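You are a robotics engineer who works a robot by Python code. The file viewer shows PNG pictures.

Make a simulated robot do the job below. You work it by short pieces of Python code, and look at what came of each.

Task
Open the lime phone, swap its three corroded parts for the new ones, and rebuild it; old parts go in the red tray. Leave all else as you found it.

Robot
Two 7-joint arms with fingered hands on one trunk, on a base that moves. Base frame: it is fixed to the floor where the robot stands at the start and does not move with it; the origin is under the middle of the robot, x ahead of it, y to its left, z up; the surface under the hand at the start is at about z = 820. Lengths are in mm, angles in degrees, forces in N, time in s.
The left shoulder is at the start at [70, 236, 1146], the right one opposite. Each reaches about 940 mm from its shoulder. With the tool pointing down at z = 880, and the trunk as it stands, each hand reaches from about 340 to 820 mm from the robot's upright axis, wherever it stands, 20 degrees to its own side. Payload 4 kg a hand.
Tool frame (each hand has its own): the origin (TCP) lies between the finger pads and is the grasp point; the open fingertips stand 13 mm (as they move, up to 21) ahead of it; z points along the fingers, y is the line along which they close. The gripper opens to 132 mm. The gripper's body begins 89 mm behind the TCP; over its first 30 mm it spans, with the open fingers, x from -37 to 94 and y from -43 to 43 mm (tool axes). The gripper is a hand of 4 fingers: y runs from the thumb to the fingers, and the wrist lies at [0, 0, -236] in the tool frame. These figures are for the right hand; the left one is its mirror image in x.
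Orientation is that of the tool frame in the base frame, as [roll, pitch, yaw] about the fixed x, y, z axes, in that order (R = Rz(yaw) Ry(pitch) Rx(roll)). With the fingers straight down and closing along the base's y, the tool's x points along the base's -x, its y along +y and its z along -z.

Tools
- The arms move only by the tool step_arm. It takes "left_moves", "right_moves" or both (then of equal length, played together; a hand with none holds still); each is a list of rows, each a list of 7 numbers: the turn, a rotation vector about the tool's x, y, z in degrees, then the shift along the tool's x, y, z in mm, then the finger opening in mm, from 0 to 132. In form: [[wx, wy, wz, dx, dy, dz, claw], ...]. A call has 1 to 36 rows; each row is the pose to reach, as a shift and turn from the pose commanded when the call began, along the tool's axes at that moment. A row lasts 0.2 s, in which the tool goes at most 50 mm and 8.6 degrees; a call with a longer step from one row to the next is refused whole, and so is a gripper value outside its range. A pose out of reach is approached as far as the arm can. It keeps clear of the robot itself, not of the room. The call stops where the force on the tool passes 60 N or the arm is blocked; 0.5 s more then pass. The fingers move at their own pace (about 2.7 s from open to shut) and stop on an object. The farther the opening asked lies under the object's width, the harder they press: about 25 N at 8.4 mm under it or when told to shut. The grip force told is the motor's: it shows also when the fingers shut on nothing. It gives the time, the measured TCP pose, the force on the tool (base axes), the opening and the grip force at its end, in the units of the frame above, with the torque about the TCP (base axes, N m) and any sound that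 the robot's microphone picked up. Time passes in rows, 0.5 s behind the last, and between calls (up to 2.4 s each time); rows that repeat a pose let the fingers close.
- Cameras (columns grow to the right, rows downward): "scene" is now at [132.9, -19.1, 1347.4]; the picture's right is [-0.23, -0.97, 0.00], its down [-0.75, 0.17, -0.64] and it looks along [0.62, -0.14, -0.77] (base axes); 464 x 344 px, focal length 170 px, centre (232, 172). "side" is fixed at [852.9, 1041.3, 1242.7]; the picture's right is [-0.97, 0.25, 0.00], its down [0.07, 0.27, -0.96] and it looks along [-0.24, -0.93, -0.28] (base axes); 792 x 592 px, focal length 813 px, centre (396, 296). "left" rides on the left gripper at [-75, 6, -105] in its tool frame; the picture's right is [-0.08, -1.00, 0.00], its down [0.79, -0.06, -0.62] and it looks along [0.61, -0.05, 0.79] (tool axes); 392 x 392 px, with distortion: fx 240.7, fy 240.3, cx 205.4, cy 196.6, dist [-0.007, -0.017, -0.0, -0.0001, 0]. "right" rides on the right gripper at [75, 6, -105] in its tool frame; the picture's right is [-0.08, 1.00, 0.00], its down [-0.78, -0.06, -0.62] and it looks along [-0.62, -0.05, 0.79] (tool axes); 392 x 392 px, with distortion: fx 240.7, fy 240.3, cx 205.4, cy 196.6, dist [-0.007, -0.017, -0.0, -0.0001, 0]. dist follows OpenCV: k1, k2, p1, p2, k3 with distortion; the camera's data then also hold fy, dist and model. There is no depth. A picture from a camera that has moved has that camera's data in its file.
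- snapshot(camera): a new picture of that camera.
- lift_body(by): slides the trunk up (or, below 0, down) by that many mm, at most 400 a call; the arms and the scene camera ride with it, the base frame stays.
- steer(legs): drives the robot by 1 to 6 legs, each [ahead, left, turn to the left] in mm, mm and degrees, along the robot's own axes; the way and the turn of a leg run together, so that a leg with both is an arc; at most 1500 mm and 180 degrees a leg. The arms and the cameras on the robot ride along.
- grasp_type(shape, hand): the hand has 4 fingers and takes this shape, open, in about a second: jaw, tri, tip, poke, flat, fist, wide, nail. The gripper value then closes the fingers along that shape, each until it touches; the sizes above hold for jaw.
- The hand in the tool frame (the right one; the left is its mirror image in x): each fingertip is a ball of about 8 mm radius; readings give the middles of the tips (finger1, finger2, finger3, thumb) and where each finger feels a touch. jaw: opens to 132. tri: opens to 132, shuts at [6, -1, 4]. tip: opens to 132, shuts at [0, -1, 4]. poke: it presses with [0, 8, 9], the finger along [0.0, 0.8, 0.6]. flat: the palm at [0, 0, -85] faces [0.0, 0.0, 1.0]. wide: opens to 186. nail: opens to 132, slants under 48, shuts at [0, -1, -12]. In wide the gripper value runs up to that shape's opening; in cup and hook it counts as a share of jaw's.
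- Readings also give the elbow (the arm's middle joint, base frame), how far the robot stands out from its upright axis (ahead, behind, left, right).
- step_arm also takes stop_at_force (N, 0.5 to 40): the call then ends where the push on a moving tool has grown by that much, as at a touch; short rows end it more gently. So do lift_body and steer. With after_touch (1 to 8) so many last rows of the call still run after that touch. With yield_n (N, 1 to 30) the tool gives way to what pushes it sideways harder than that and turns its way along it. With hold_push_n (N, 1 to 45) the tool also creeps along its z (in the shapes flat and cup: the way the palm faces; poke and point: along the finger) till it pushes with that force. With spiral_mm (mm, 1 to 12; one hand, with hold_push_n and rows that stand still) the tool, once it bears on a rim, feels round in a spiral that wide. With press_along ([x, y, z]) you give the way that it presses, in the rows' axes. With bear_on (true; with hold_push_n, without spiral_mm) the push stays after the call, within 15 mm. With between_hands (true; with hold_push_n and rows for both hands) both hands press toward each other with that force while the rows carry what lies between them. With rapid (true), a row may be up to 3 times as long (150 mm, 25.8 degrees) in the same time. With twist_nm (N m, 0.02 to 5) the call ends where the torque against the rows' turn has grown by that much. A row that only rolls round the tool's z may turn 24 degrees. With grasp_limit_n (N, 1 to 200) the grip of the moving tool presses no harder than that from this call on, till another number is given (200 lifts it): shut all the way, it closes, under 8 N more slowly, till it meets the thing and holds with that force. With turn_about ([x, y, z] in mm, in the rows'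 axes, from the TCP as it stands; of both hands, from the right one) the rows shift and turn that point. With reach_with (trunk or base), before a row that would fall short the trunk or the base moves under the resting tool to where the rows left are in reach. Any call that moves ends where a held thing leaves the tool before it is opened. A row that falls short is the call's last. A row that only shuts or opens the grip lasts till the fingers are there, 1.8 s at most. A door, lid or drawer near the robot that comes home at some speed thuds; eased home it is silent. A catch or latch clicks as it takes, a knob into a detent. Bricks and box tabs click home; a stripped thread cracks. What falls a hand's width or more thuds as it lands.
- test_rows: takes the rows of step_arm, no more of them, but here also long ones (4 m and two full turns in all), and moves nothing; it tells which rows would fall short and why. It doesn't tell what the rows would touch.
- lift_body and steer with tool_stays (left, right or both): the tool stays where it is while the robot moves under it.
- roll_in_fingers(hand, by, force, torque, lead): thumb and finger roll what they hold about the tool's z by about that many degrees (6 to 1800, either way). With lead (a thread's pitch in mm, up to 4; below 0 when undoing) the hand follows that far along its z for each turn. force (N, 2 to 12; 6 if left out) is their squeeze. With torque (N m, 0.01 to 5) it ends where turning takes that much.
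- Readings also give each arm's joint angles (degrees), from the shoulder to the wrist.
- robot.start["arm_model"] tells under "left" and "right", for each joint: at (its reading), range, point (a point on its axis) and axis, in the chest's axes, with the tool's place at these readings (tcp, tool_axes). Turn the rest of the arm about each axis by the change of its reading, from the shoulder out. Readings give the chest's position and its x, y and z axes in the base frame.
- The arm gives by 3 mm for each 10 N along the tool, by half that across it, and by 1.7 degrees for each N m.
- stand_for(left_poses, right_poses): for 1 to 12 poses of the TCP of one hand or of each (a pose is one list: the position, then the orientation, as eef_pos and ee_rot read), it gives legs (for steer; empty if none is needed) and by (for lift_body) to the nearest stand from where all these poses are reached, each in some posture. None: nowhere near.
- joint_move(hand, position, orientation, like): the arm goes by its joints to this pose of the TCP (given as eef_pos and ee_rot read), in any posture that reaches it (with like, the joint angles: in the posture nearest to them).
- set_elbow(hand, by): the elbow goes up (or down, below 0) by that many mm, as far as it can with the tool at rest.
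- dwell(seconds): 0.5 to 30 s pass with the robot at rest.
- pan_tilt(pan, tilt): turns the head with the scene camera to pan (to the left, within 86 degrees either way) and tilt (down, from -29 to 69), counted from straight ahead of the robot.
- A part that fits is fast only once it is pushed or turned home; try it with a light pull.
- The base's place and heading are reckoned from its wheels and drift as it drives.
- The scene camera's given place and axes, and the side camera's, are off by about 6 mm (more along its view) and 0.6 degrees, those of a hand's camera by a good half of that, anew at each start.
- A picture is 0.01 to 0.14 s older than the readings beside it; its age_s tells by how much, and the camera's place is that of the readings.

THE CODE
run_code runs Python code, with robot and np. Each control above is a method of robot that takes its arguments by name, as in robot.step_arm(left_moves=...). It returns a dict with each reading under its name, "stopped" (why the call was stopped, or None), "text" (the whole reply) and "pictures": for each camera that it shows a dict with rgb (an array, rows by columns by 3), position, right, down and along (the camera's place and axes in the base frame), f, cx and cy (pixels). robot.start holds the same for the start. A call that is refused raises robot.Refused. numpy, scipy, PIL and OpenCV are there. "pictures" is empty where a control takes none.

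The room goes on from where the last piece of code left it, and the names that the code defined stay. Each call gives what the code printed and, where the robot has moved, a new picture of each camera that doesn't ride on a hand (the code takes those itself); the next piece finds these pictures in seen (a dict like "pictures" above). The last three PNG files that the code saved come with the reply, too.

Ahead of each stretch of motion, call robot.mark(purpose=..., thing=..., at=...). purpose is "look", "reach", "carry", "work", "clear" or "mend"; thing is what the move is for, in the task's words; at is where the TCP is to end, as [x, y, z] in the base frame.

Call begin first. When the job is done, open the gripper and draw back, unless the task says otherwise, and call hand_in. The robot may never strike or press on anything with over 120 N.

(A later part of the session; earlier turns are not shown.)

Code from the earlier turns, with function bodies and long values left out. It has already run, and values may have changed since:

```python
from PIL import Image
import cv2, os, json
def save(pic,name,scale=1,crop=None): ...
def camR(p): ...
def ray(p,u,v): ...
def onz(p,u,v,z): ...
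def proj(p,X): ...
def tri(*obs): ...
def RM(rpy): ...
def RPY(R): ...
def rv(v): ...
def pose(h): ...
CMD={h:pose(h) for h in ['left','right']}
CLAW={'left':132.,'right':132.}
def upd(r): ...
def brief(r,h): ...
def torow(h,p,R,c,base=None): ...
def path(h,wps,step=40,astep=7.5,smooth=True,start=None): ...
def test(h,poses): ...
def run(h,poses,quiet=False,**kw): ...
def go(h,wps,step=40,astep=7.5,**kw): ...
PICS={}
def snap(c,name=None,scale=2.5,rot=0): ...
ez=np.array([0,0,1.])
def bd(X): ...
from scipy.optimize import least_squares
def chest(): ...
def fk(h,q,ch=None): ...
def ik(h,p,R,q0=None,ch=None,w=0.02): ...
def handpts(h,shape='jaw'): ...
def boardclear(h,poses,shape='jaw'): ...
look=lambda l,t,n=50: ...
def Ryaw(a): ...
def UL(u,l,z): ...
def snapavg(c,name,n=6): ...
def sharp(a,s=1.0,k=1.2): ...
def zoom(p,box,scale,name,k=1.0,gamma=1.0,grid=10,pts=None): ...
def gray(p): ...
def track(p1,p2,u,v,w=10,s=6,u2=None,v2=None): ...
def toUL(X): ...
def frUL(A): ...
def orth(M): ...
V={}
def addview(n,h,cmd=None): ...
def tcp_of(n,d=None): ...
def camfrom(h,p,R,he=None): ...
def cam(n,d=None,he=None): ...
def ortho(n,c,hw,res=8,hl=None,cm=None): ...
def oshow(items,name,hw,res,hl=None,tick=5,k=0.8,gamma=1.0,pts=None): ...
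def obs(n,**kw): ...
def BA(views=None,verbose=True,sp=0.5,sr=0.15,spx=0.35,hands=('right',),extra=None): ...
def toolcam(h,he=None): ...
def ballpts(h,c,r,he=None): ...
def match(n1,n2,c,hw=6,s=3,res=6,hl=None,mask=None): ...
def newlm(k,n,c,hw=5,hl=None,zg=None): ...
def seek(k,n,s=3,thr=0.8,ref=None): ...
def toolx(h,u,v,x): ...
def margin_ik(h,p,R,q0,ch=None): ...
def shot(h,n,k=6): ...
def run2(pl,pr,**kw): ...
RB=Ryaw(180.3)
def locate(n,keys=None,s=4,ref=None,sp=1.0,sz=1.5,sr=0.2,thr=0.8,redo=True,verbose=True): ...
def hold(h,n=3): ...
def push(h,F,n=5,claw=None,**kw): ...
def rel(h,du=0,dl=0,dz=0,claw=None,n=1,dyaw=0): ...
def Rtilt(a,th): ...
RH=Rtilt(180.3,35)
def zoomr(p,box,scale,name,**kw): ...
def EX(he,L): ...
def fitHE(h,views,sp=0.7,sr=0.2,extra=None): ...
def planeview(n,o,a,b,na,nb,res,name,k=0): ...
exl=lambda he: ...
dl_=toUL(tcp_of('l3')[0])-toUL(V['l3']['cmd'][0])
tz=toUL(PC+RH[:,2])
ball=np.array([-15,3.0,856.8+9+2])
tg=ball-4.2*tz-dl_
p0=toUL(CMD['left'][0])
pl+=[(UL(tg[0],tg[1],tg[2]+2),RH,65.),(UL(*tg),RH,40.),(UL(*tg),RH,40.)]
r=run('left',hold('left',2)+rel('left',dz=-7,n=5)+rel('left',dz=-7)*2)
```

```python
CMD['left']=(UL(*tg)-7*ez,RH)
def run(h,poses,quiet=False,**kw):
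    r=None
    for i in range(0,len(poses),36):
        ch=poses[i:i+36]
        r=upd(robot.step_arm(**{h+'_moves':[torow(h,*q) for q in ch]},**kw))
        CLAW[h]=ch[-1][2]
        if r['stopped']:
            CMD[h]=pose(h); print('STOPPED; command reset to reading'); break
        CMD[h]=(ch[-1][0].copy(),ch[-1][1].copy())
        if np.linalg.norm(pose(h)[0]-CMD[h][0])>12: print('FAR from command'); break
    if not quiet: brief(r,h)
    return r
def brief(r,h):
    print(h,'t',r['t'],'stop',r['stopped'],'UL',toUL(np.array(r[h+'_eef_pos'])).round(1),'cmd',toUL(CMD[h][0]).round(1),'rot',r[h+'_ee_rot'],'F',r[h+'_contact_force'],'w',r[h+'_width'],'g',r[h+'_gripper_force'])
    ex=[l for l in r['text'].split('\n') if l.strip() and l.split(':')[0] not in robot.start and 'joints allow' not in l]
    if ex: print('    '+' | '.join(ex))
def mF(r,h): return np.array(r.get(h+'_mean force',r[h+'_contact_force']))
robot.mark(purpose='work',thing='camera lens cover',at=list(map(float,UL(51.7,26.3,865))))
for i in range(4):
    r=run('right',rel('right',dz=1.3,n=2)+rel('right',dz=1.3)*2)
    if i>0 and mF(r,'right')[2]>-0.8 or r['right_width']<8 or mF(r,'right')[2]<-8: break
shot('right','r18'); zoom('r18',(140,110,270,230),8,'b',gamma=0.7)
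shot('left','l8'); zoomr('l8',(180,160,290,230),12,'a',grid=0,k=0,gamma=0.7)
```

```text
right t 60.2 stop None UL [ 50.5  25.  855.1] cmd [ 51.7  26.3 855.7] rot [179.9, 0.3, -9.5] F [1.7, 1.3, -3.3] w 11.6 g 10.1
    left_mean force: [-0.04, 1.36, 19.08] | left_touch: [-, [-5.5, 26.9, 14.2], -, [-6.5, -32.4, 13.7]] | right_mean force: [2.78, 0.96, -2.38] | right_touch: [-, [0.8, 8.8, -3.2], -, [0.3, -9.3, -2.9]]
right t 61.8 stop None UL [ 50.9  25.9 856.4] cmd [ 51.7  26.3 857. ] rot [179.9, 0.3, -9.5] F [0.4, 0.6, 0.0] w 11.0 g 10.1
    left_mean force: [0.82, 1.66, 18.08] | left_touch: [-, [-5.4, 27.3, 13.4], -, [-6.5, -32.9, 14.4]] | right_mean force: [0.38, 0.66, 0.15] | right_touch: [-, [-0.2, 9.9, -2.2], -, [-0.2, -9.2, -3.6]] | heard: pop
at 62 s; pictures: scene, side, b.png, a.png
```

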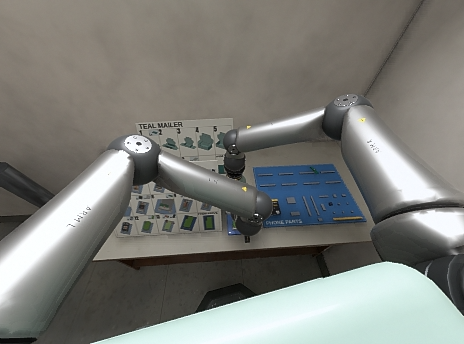

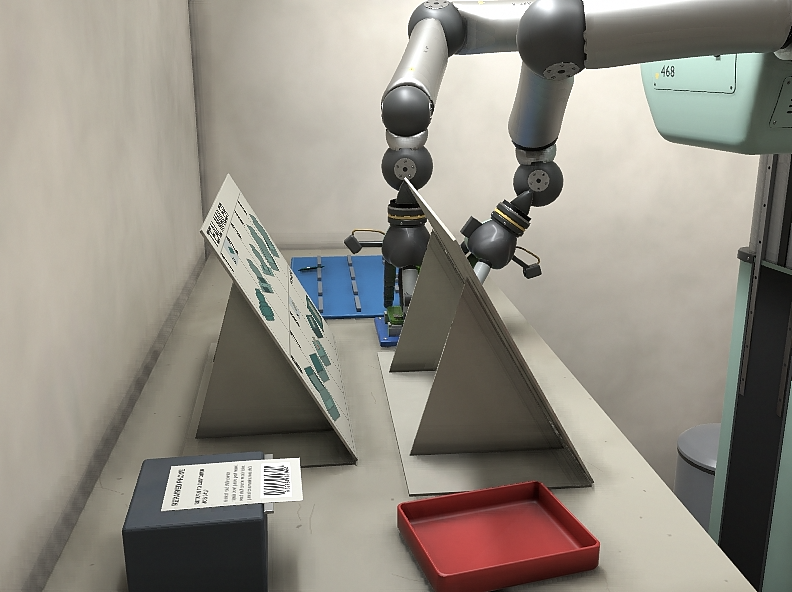

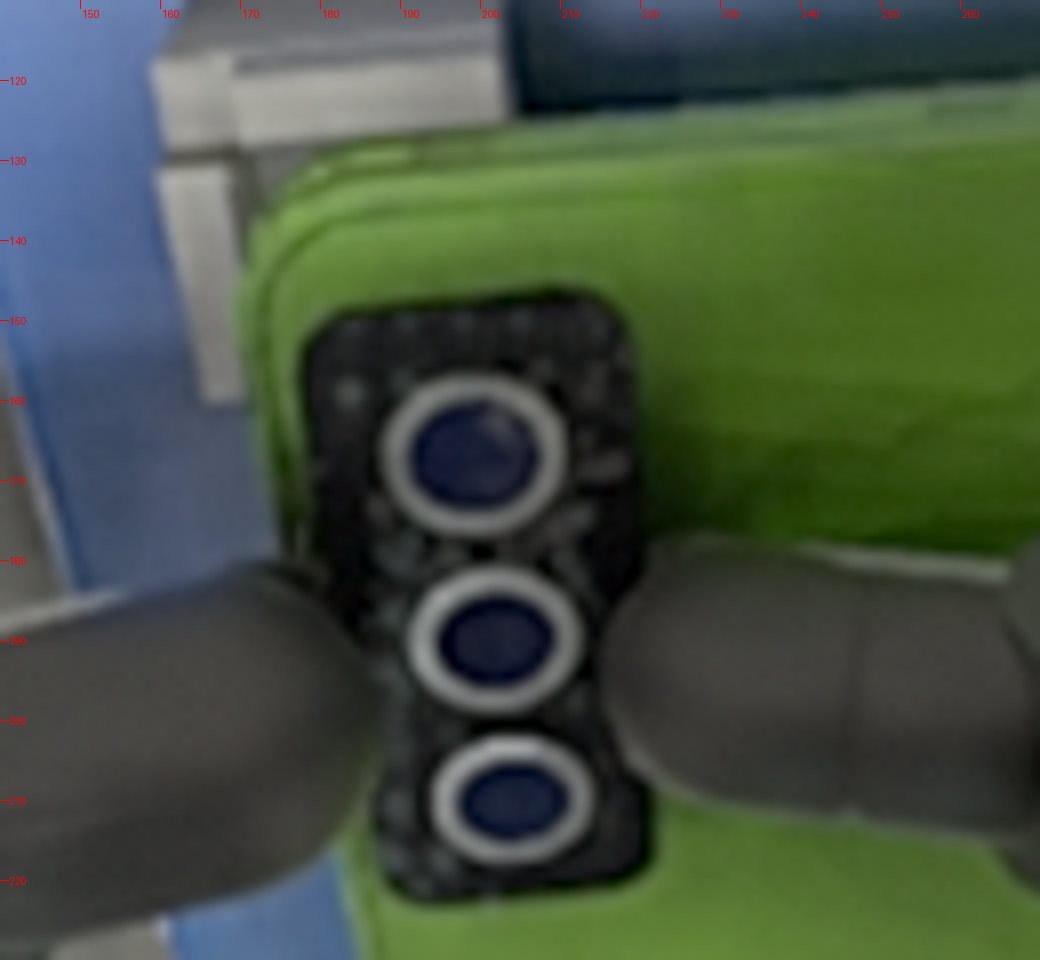

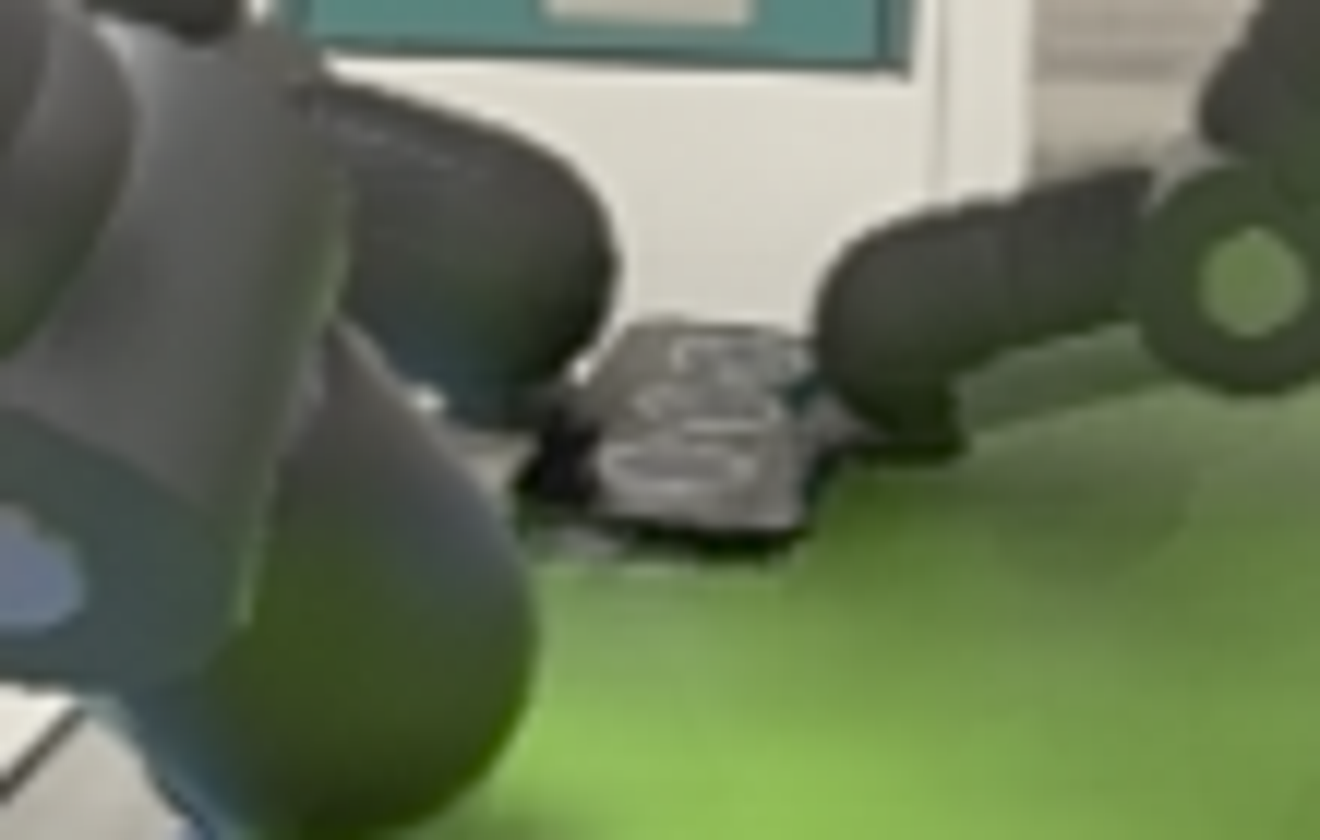

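```python
locate('r18',['sTL','sTR'],ref='r14')
robot.mark(purpose='carry',thing='camera lens cover',at=list(map(float,UL(-6.5,-366,833))))
r=go('right',[(UL(52,26.3,866),RB,0),(UL(56,-25,885),RB,0)],step=14,grasp_limit_n=4); print(r['right_fingertips'])
shot('right','r19'); locate('r19',['sTL','sTR'],ref='r14')
zoom('r19',(0,0,392,392),3,'a',grid=20); oshow([('r19',(52,25,856.5))],'b',32,16,22,gamma=0.7); zoom('r19',(160,135,245,235),10,'c',gamma=0.7)
```

```text
r18 UL [ 52.18  26.2  855.9 ] cmd [ 51.7  26.3 857. ] drot [0.01 0.   0.01] res {'sTL': 0.0, 'sTR': 0.0}
right t 63.5 stop None UL [ 54.4 -24.5 883.7] cmd [ 56. -25. 885.] rot [-180.0, 0.3, -9.5] F [-0.8, 0.4, 1.0] w 11.1 g 4.2
    left_touch: [-, [-5.4, 27.5, 15.2], -, [-6.5, -33.7, 13.6]] | right_touch: [-, [0.3, 10.5, -1.9], -, [0.1, -9.1, -2.9]]
[[22.8, 91.6, -2.6], [-0.3, 14.4, -10.0], [-23.1, 85.1, -0.2], [-0.6, -16.0, -12.1]]
r19 UL [ 55.49 -25.19 883.64] cmd [ 56. -25. 885.] drot [-0.02  0.03  0.02] res {'sTL': 0.1, 'sTR': 0.0}
at 63 s; pictures: scene, side, a.png, b.png, c.png
```

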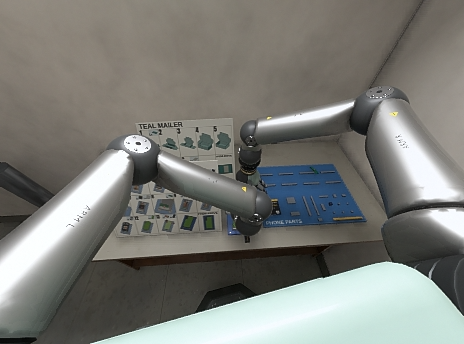

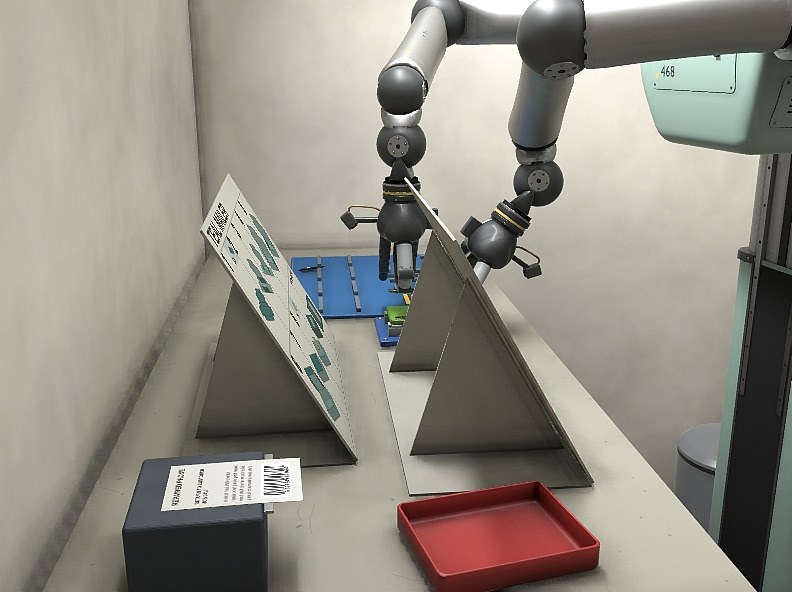

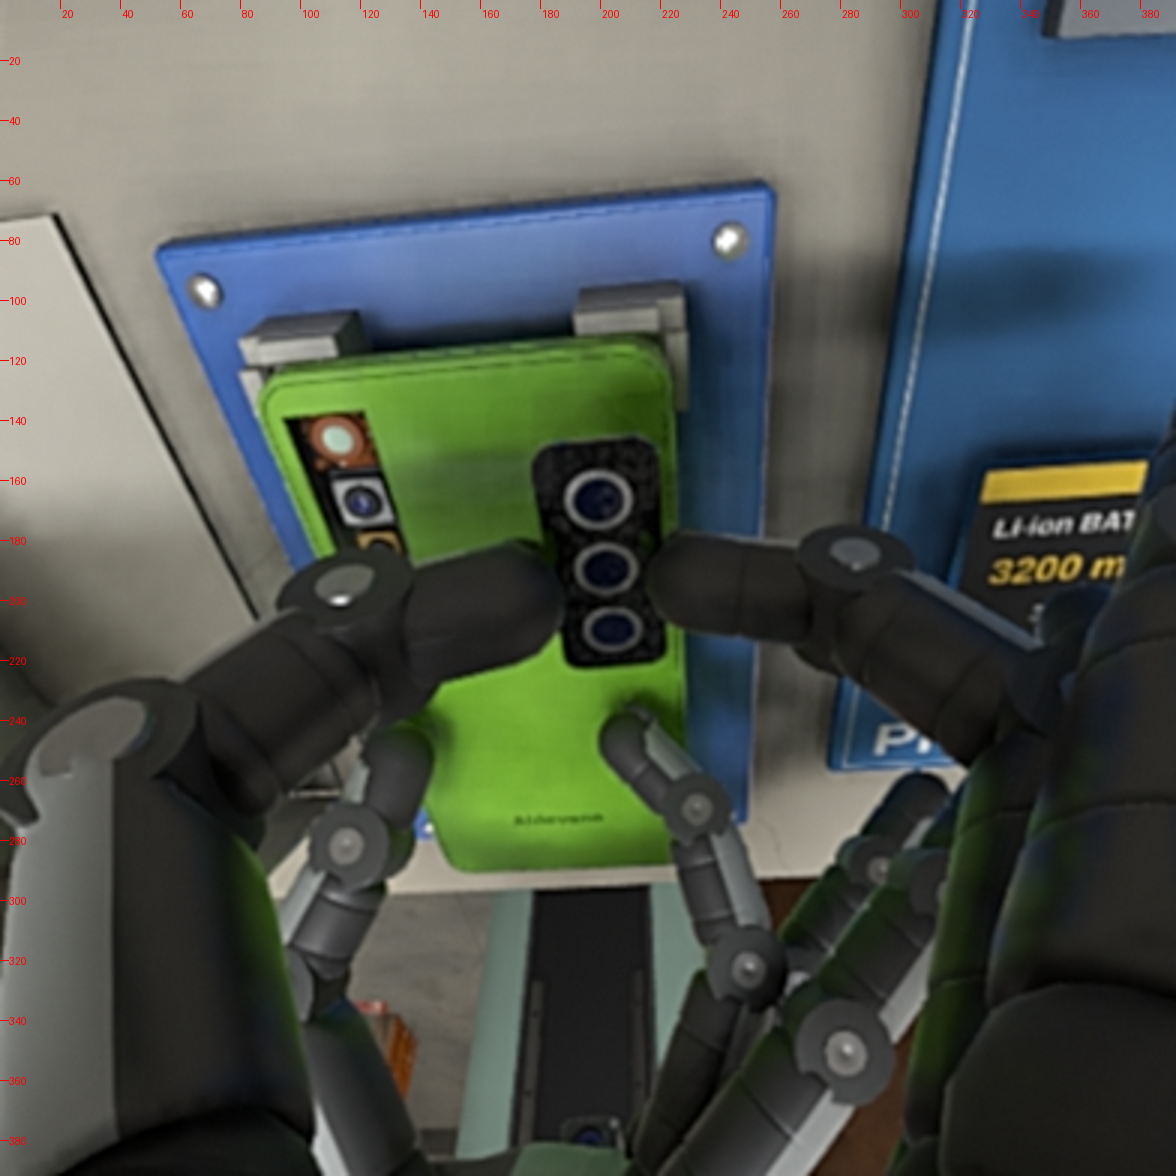

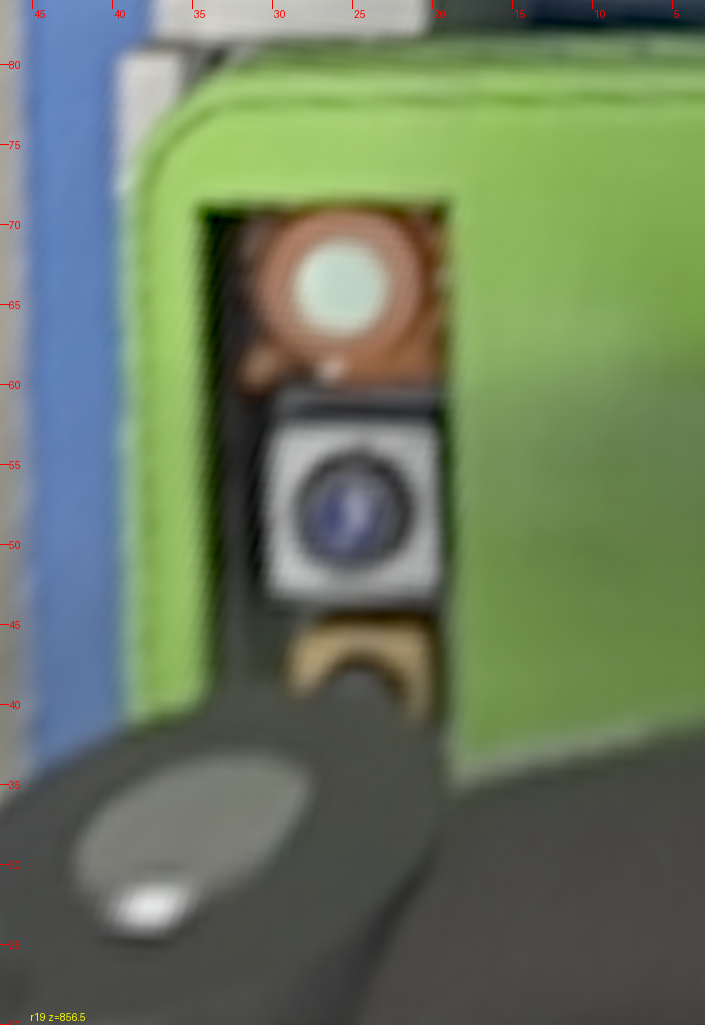

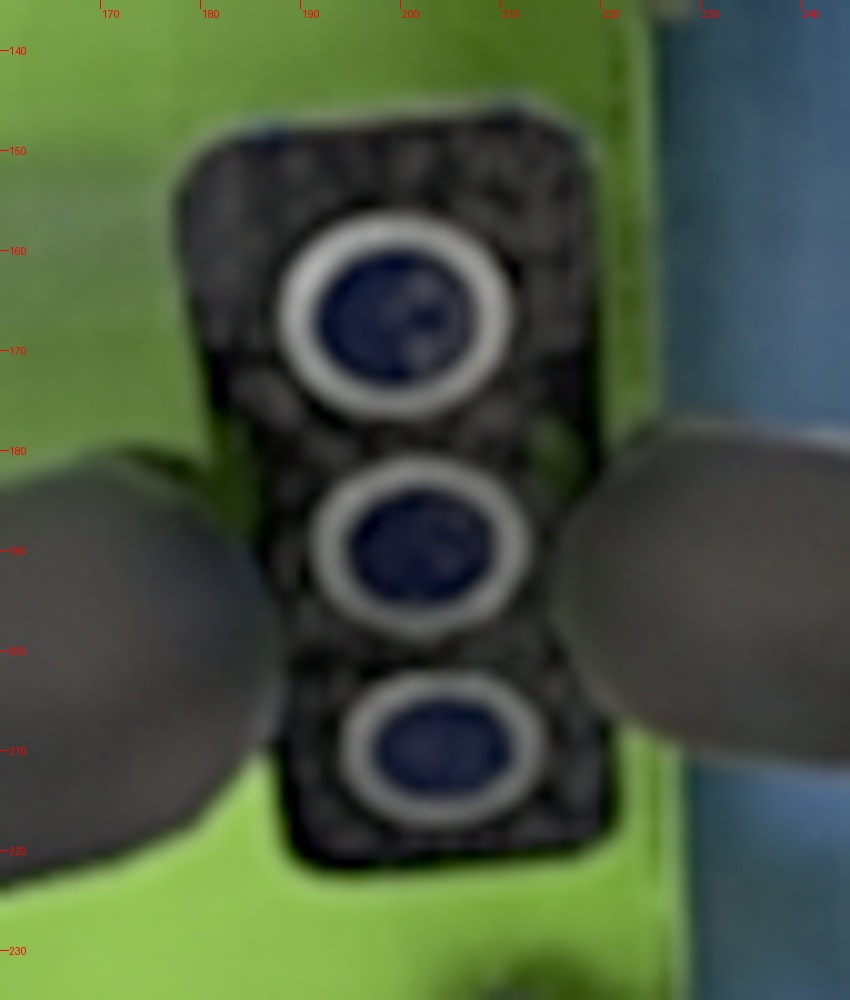

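```python
oshow([('r5',(0,-320,835))],'b',70,8,100,tick=5)
r=go('right',[(UL(58,-220,885),RB,0),(UL(5,-350,860),RB,0),(UL(-6.5,-365.7,845),RB,0)],step=40)
shot('right','r20'); zoom('r20',(0,0,392,392),3,'a',grid=20)
```

```text
right t 66.3 stop None UL [  -6.9 -366.1  846.4] cmd [  -6.5 -365.7  845. ] rot [-180.0, 0.2, -9.5] F [-0.3, 0.3, 0.0] w 11.6 g 4.1
    left_touch: [-, [-4.6, 28.6, 14.4], -, [-5.5, -32.8, 14.5]] | right_touch: [-, [-0.9, 8.8, -2.9], -, [0.1, -10.1, -3.5]]
at 66 s; pictures: scene, side, b.png, a.png
```

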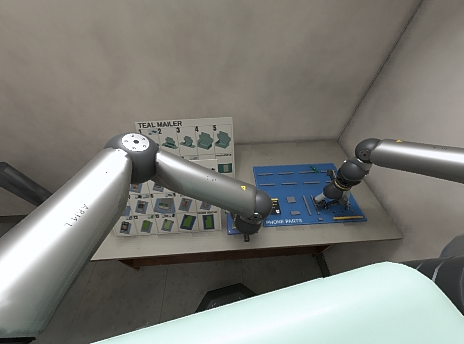

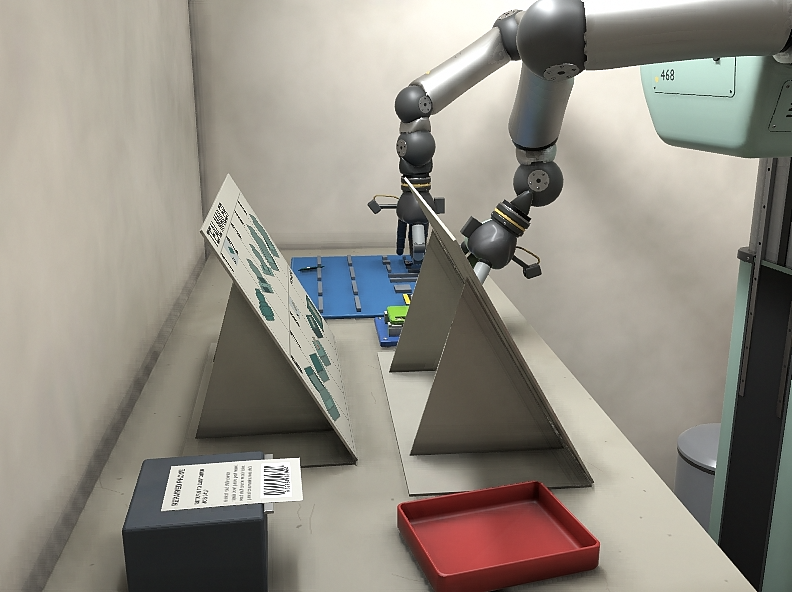

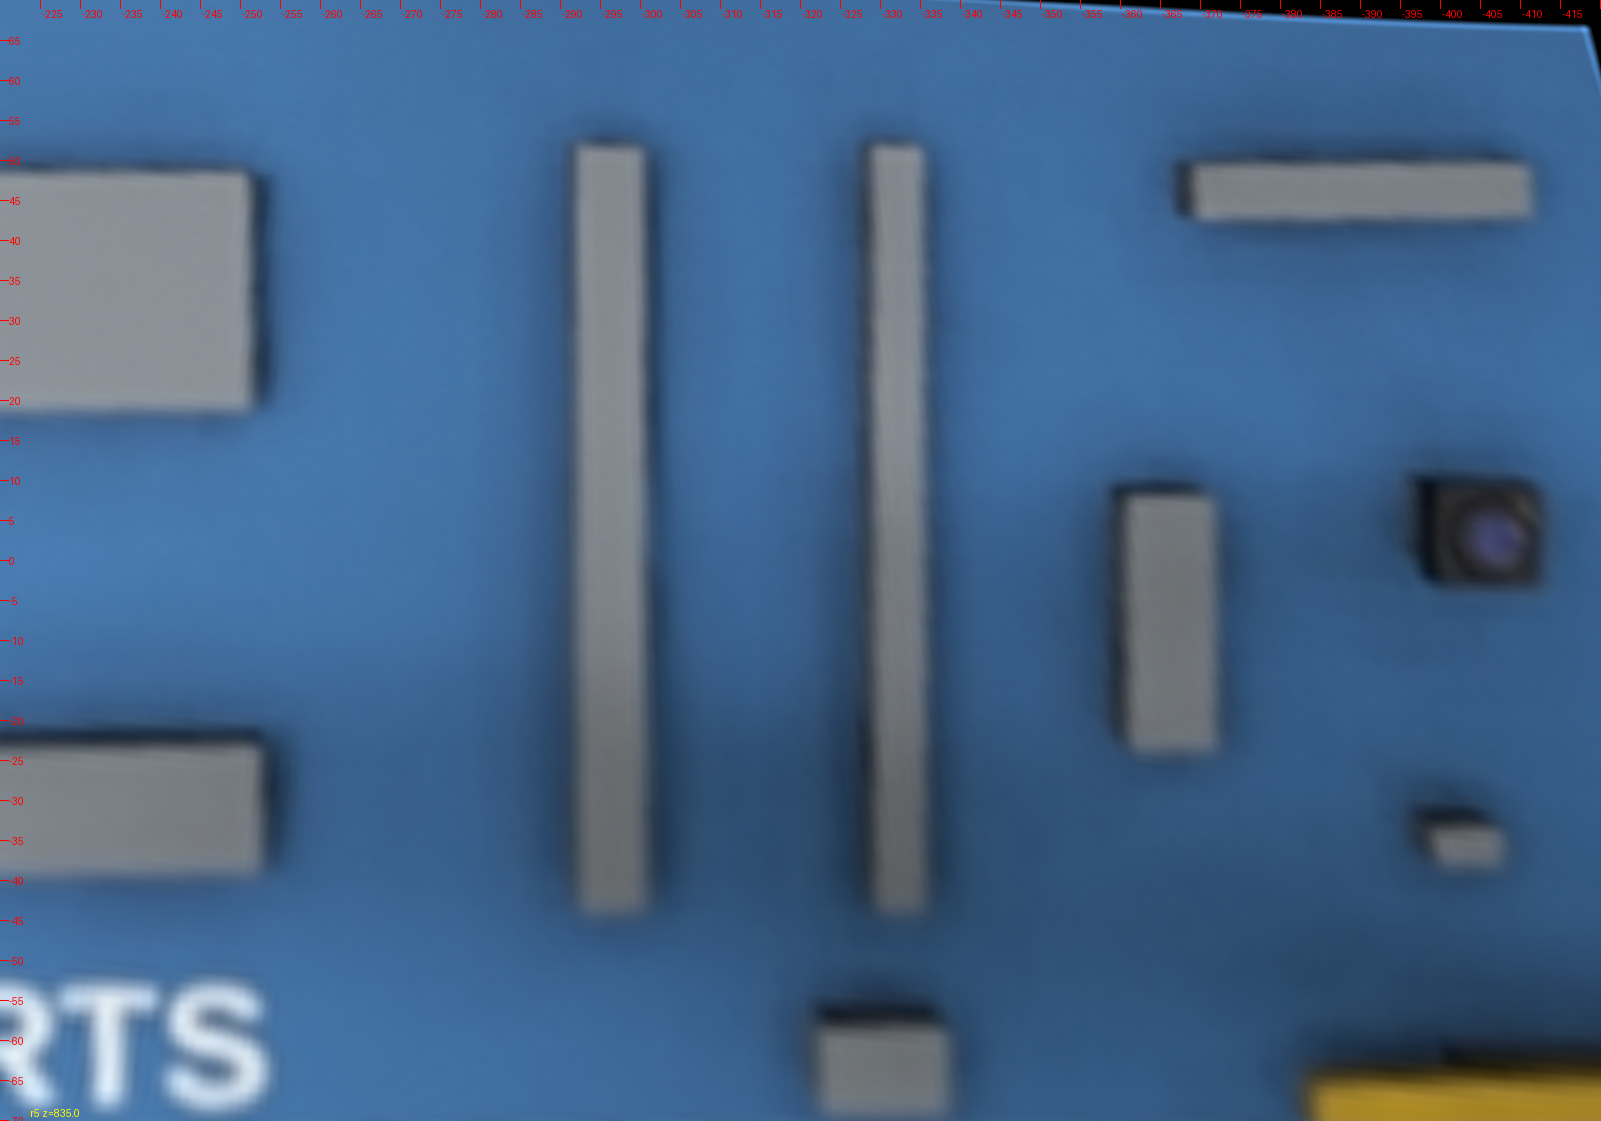

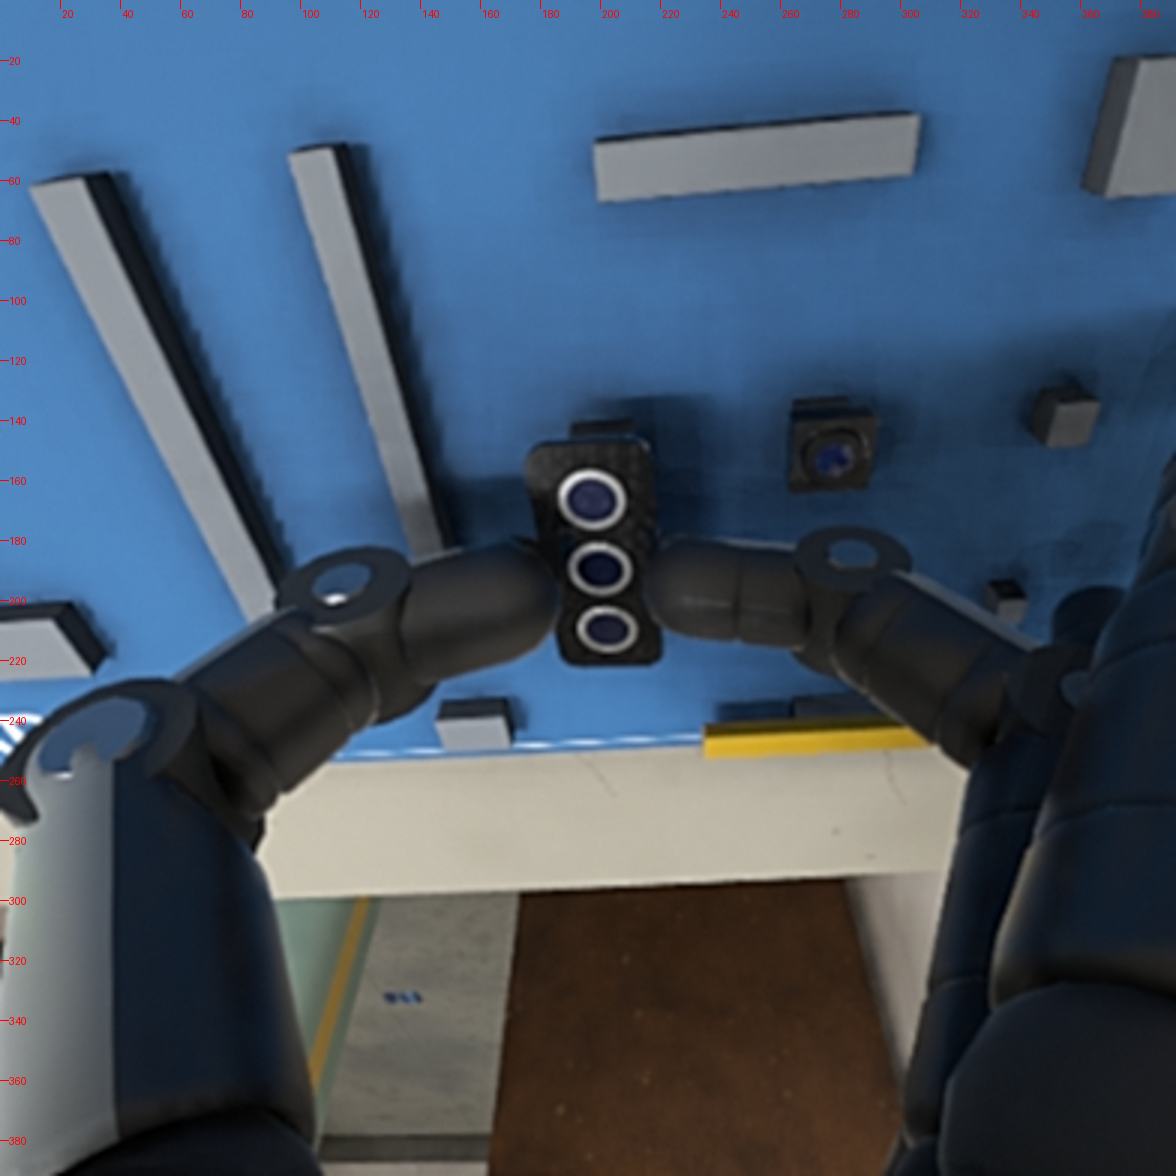

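```python
robot.mark(purpose='carry',thing='camera lens cover',at=list(map(float,UL(34,-227,833))))
r=go('right',[(UL(0,-345,856),RB,0),(UL(30,-245,856),RB,0),(UL(34,-227,842),RB,0)],step=35,grasp_limit_n=2.5); print(r['right_fingertips'])
shot('right','r21'); zoom('r21',(0,0,392,392),3,'a',grid=20)
print([(k,seek(k,'r20',s=4,thr=0.75)) for k in ['pF1','pF2','pBr']])
print([(k,seek(k,'r21',s=4,thr=0.75)) for k in ['pF1','pF2','pSB1']])
oshow([('r20',(10,-365,835))],'b',60,7,100,tick=5)
oshow([('r21',(30,-240,835))],'c',80,6,120,tick=5)
```

```text
right t 68.0 stop None UL [  34.9 -226.3  840.7] cmd [  34. -227.  842.] rot [-179.8, -0.1, -9.5] F [0.2, 0.0, 0.7] w 10.8 g 2.2
    left_touch: [-, [-4.9, 27.0, 13.7], -, [-6.2, -33.3, 14.2]] | right_touch: [-, [-0.6, 9.4, -3.2], -, [0.1, -8.5, -2.8]]
[[23.4, 92.0, -4.0], [0.0, 13.9, -10.5], [-23.4, 92.7, -3.9], [-0.6, -16.0, -12.1]]
[('pF1', 0.63), ('pF2', 0.52), ('pBr', 0.83)]
[('pF1', 0.67), ('pF2', None), ('pSB1', 0.78)]
at 68 s; pictures: scene, side, a.png, b.png, c.png
```

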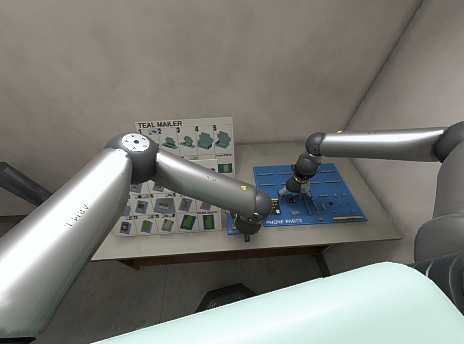

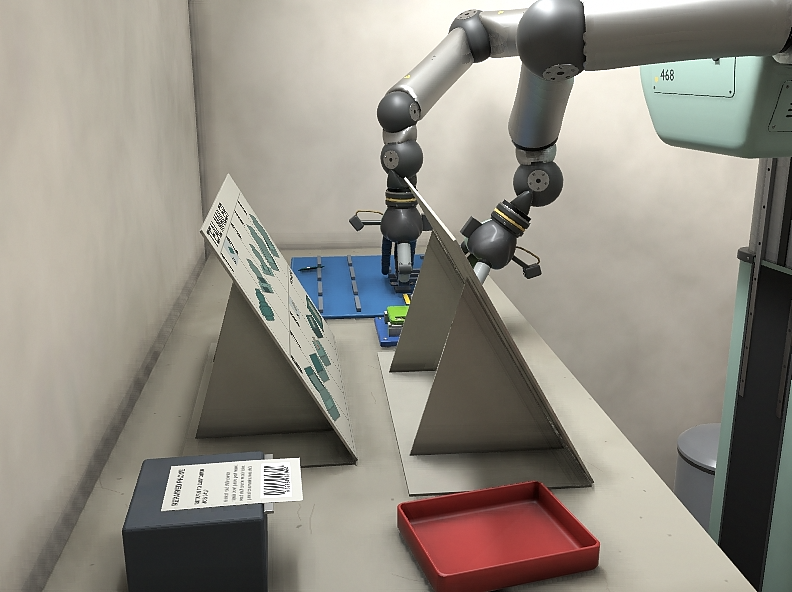

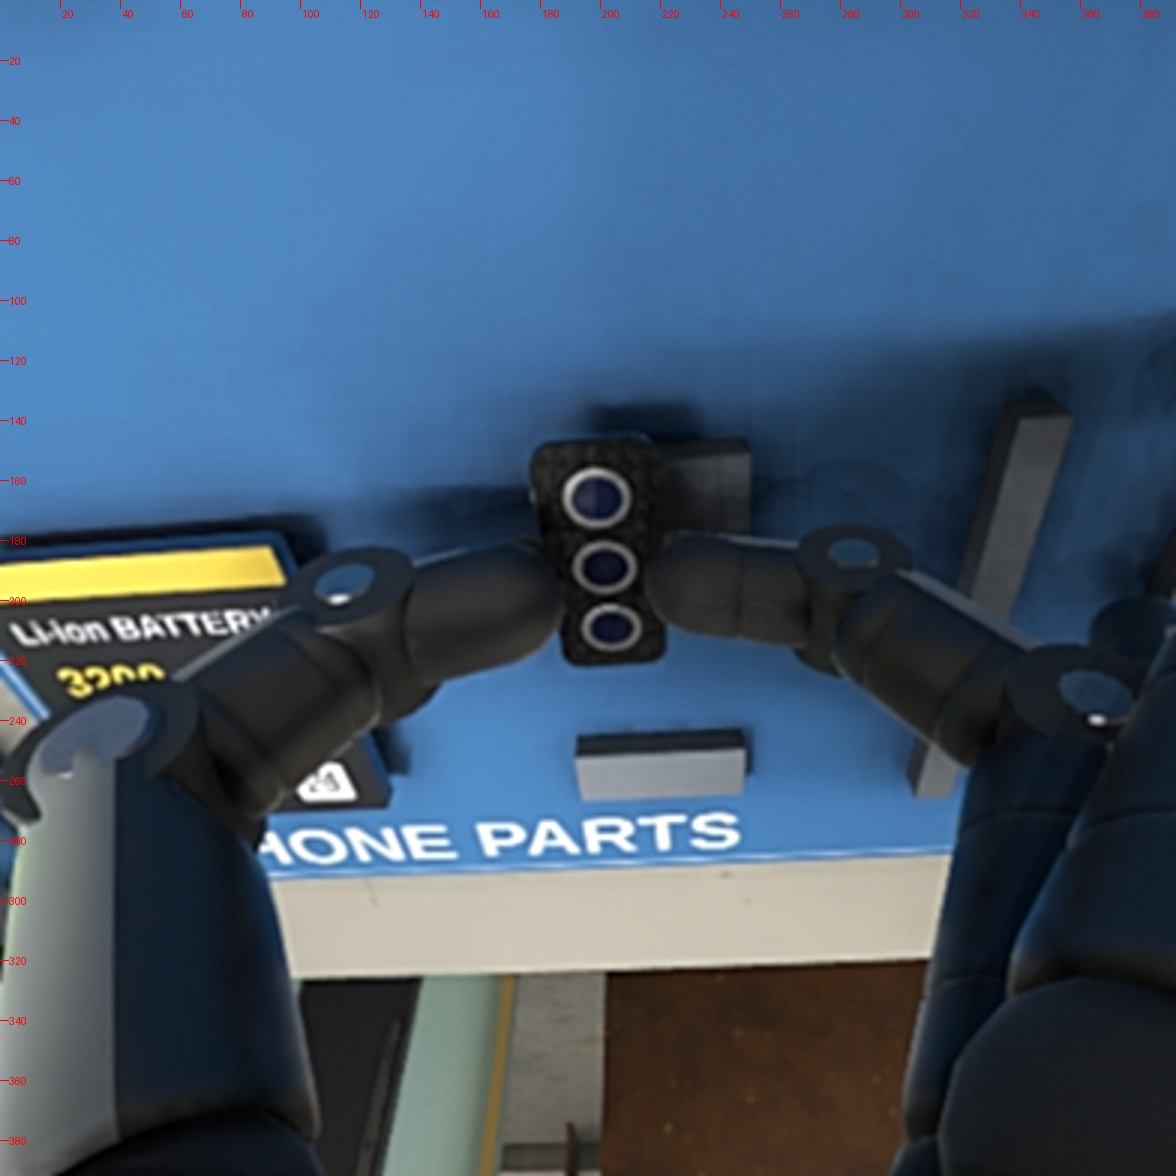

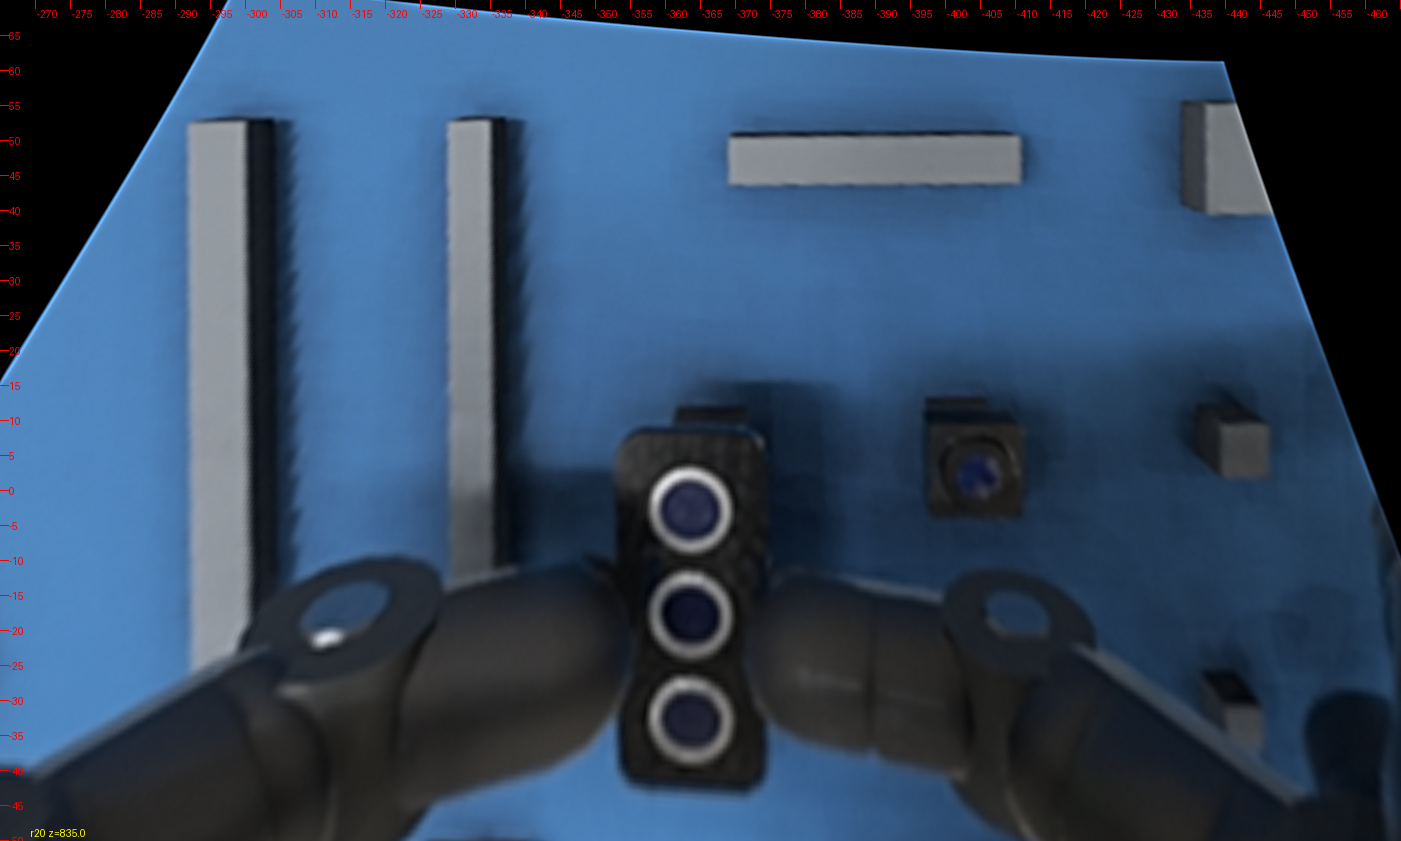

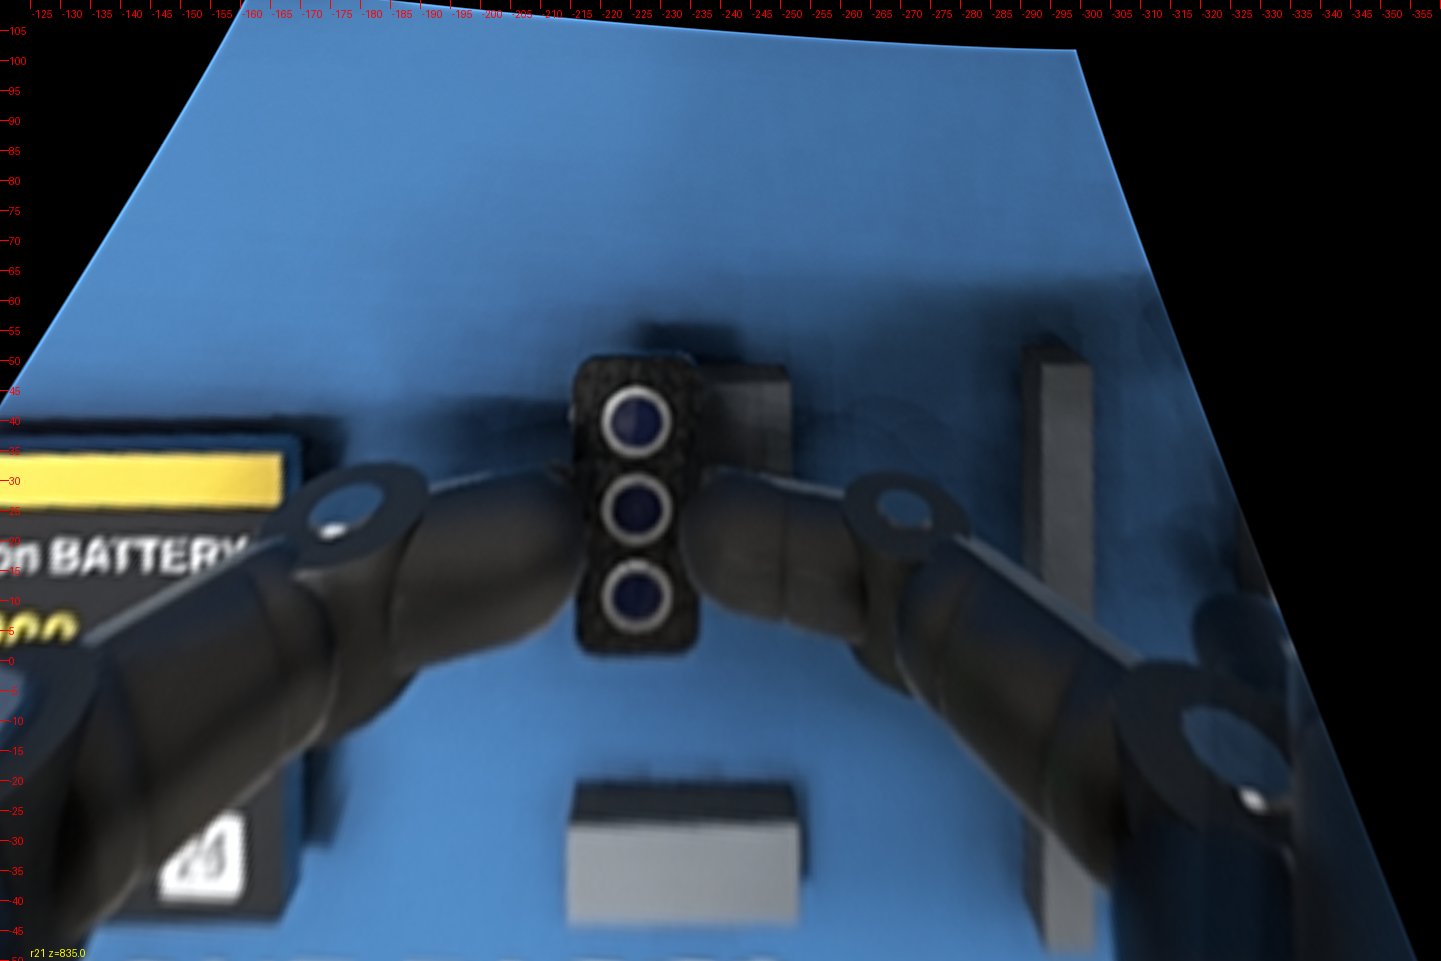

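```python
def locm(n,pairs,sp=1.2,sz=1.5,sr=0.25):
    O=proj(cam(n),frUL(np.array([a for a,b in pairs],float))); W=frUL(np.array([b for a,b in pairs],float))
    f=lambda d: np.r_[d[:2]/sp,d[2]/sz,d[3:]/sr,(proj(cam(n,d),W)-O).ravel()/0.5]
    V[n]['d']=least_squares(f,V[n]['d']).x
    print(n,'UL',toUL(tcp_of(n)[0]),'cmd',toUL(V[n]['cmd'][0]),'drot',V[n]['d'][3:],'res',np.hypot(*(proj(cam(n),W)-O).T).round(1))
locm('r21',[((46.6,-251.7,835),(49,-251.3,835)),((-26.8,-253,835),(-22.7,-253,835)),((-44,-253,835),(-39.3,-253,835)),((49.7,-293.5,835),(52,-291.8,835)),((49.5,-302,835),(52,-300.5,835)),((-26.8,-214.5,835),(-22.7,-214.8,835))])
```

```text
r21 UL [  34.99 -226.97  839.53] cmd [  34.   -226.98  842.  ] drot [ 0.03 -0.03  0.15] res [0.1 0.4 0.4 0.7 0.4 0.5]
at 68 s; pictures: none, as the robot has not moved
```

```python
r=run('right',rel('right',dz=-5.5,du=-0.7,n=2)+rel('right',dz=-6.6,du=-0.7)+rel('right',dz=-7.4,du=-0.7)*3); print(r['right_fingertips'])
shot('right','r22'); V['r22']['d']=V['r21']['d'].copy()
zoom('r22',(120,120,300,280),7,'a',gamma=0.6)
```

```text
right t 69.2 stop None UL [  33.4 -227.7  834.6] cmd [  33.3 -227.   834.6] rot [-179.7, -0.1, -9.5] F [0.0, -0.5, 0.2] w 10.8 g 2.3
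    left_mean force: [0.3, 2.13, 18.46] | left_touch: [-, [-4.6, 28.0, 13.8], -, [-6.0, -32.7, 14.5]] | right_mean force: [0.11, -0.11, -0.08] | right_touch: [-, [-0.6, 9.5, -2.6], -, [-0.1, -8.4, -2.7]]
[[23.4, 92.0, -4.0], [0.0, 13.9, -10.5], [-23.4, 92.7, -3.9], [-0.6, -16.0, -12.1]]
at 69 s; pictures: scene, side, a.png
```

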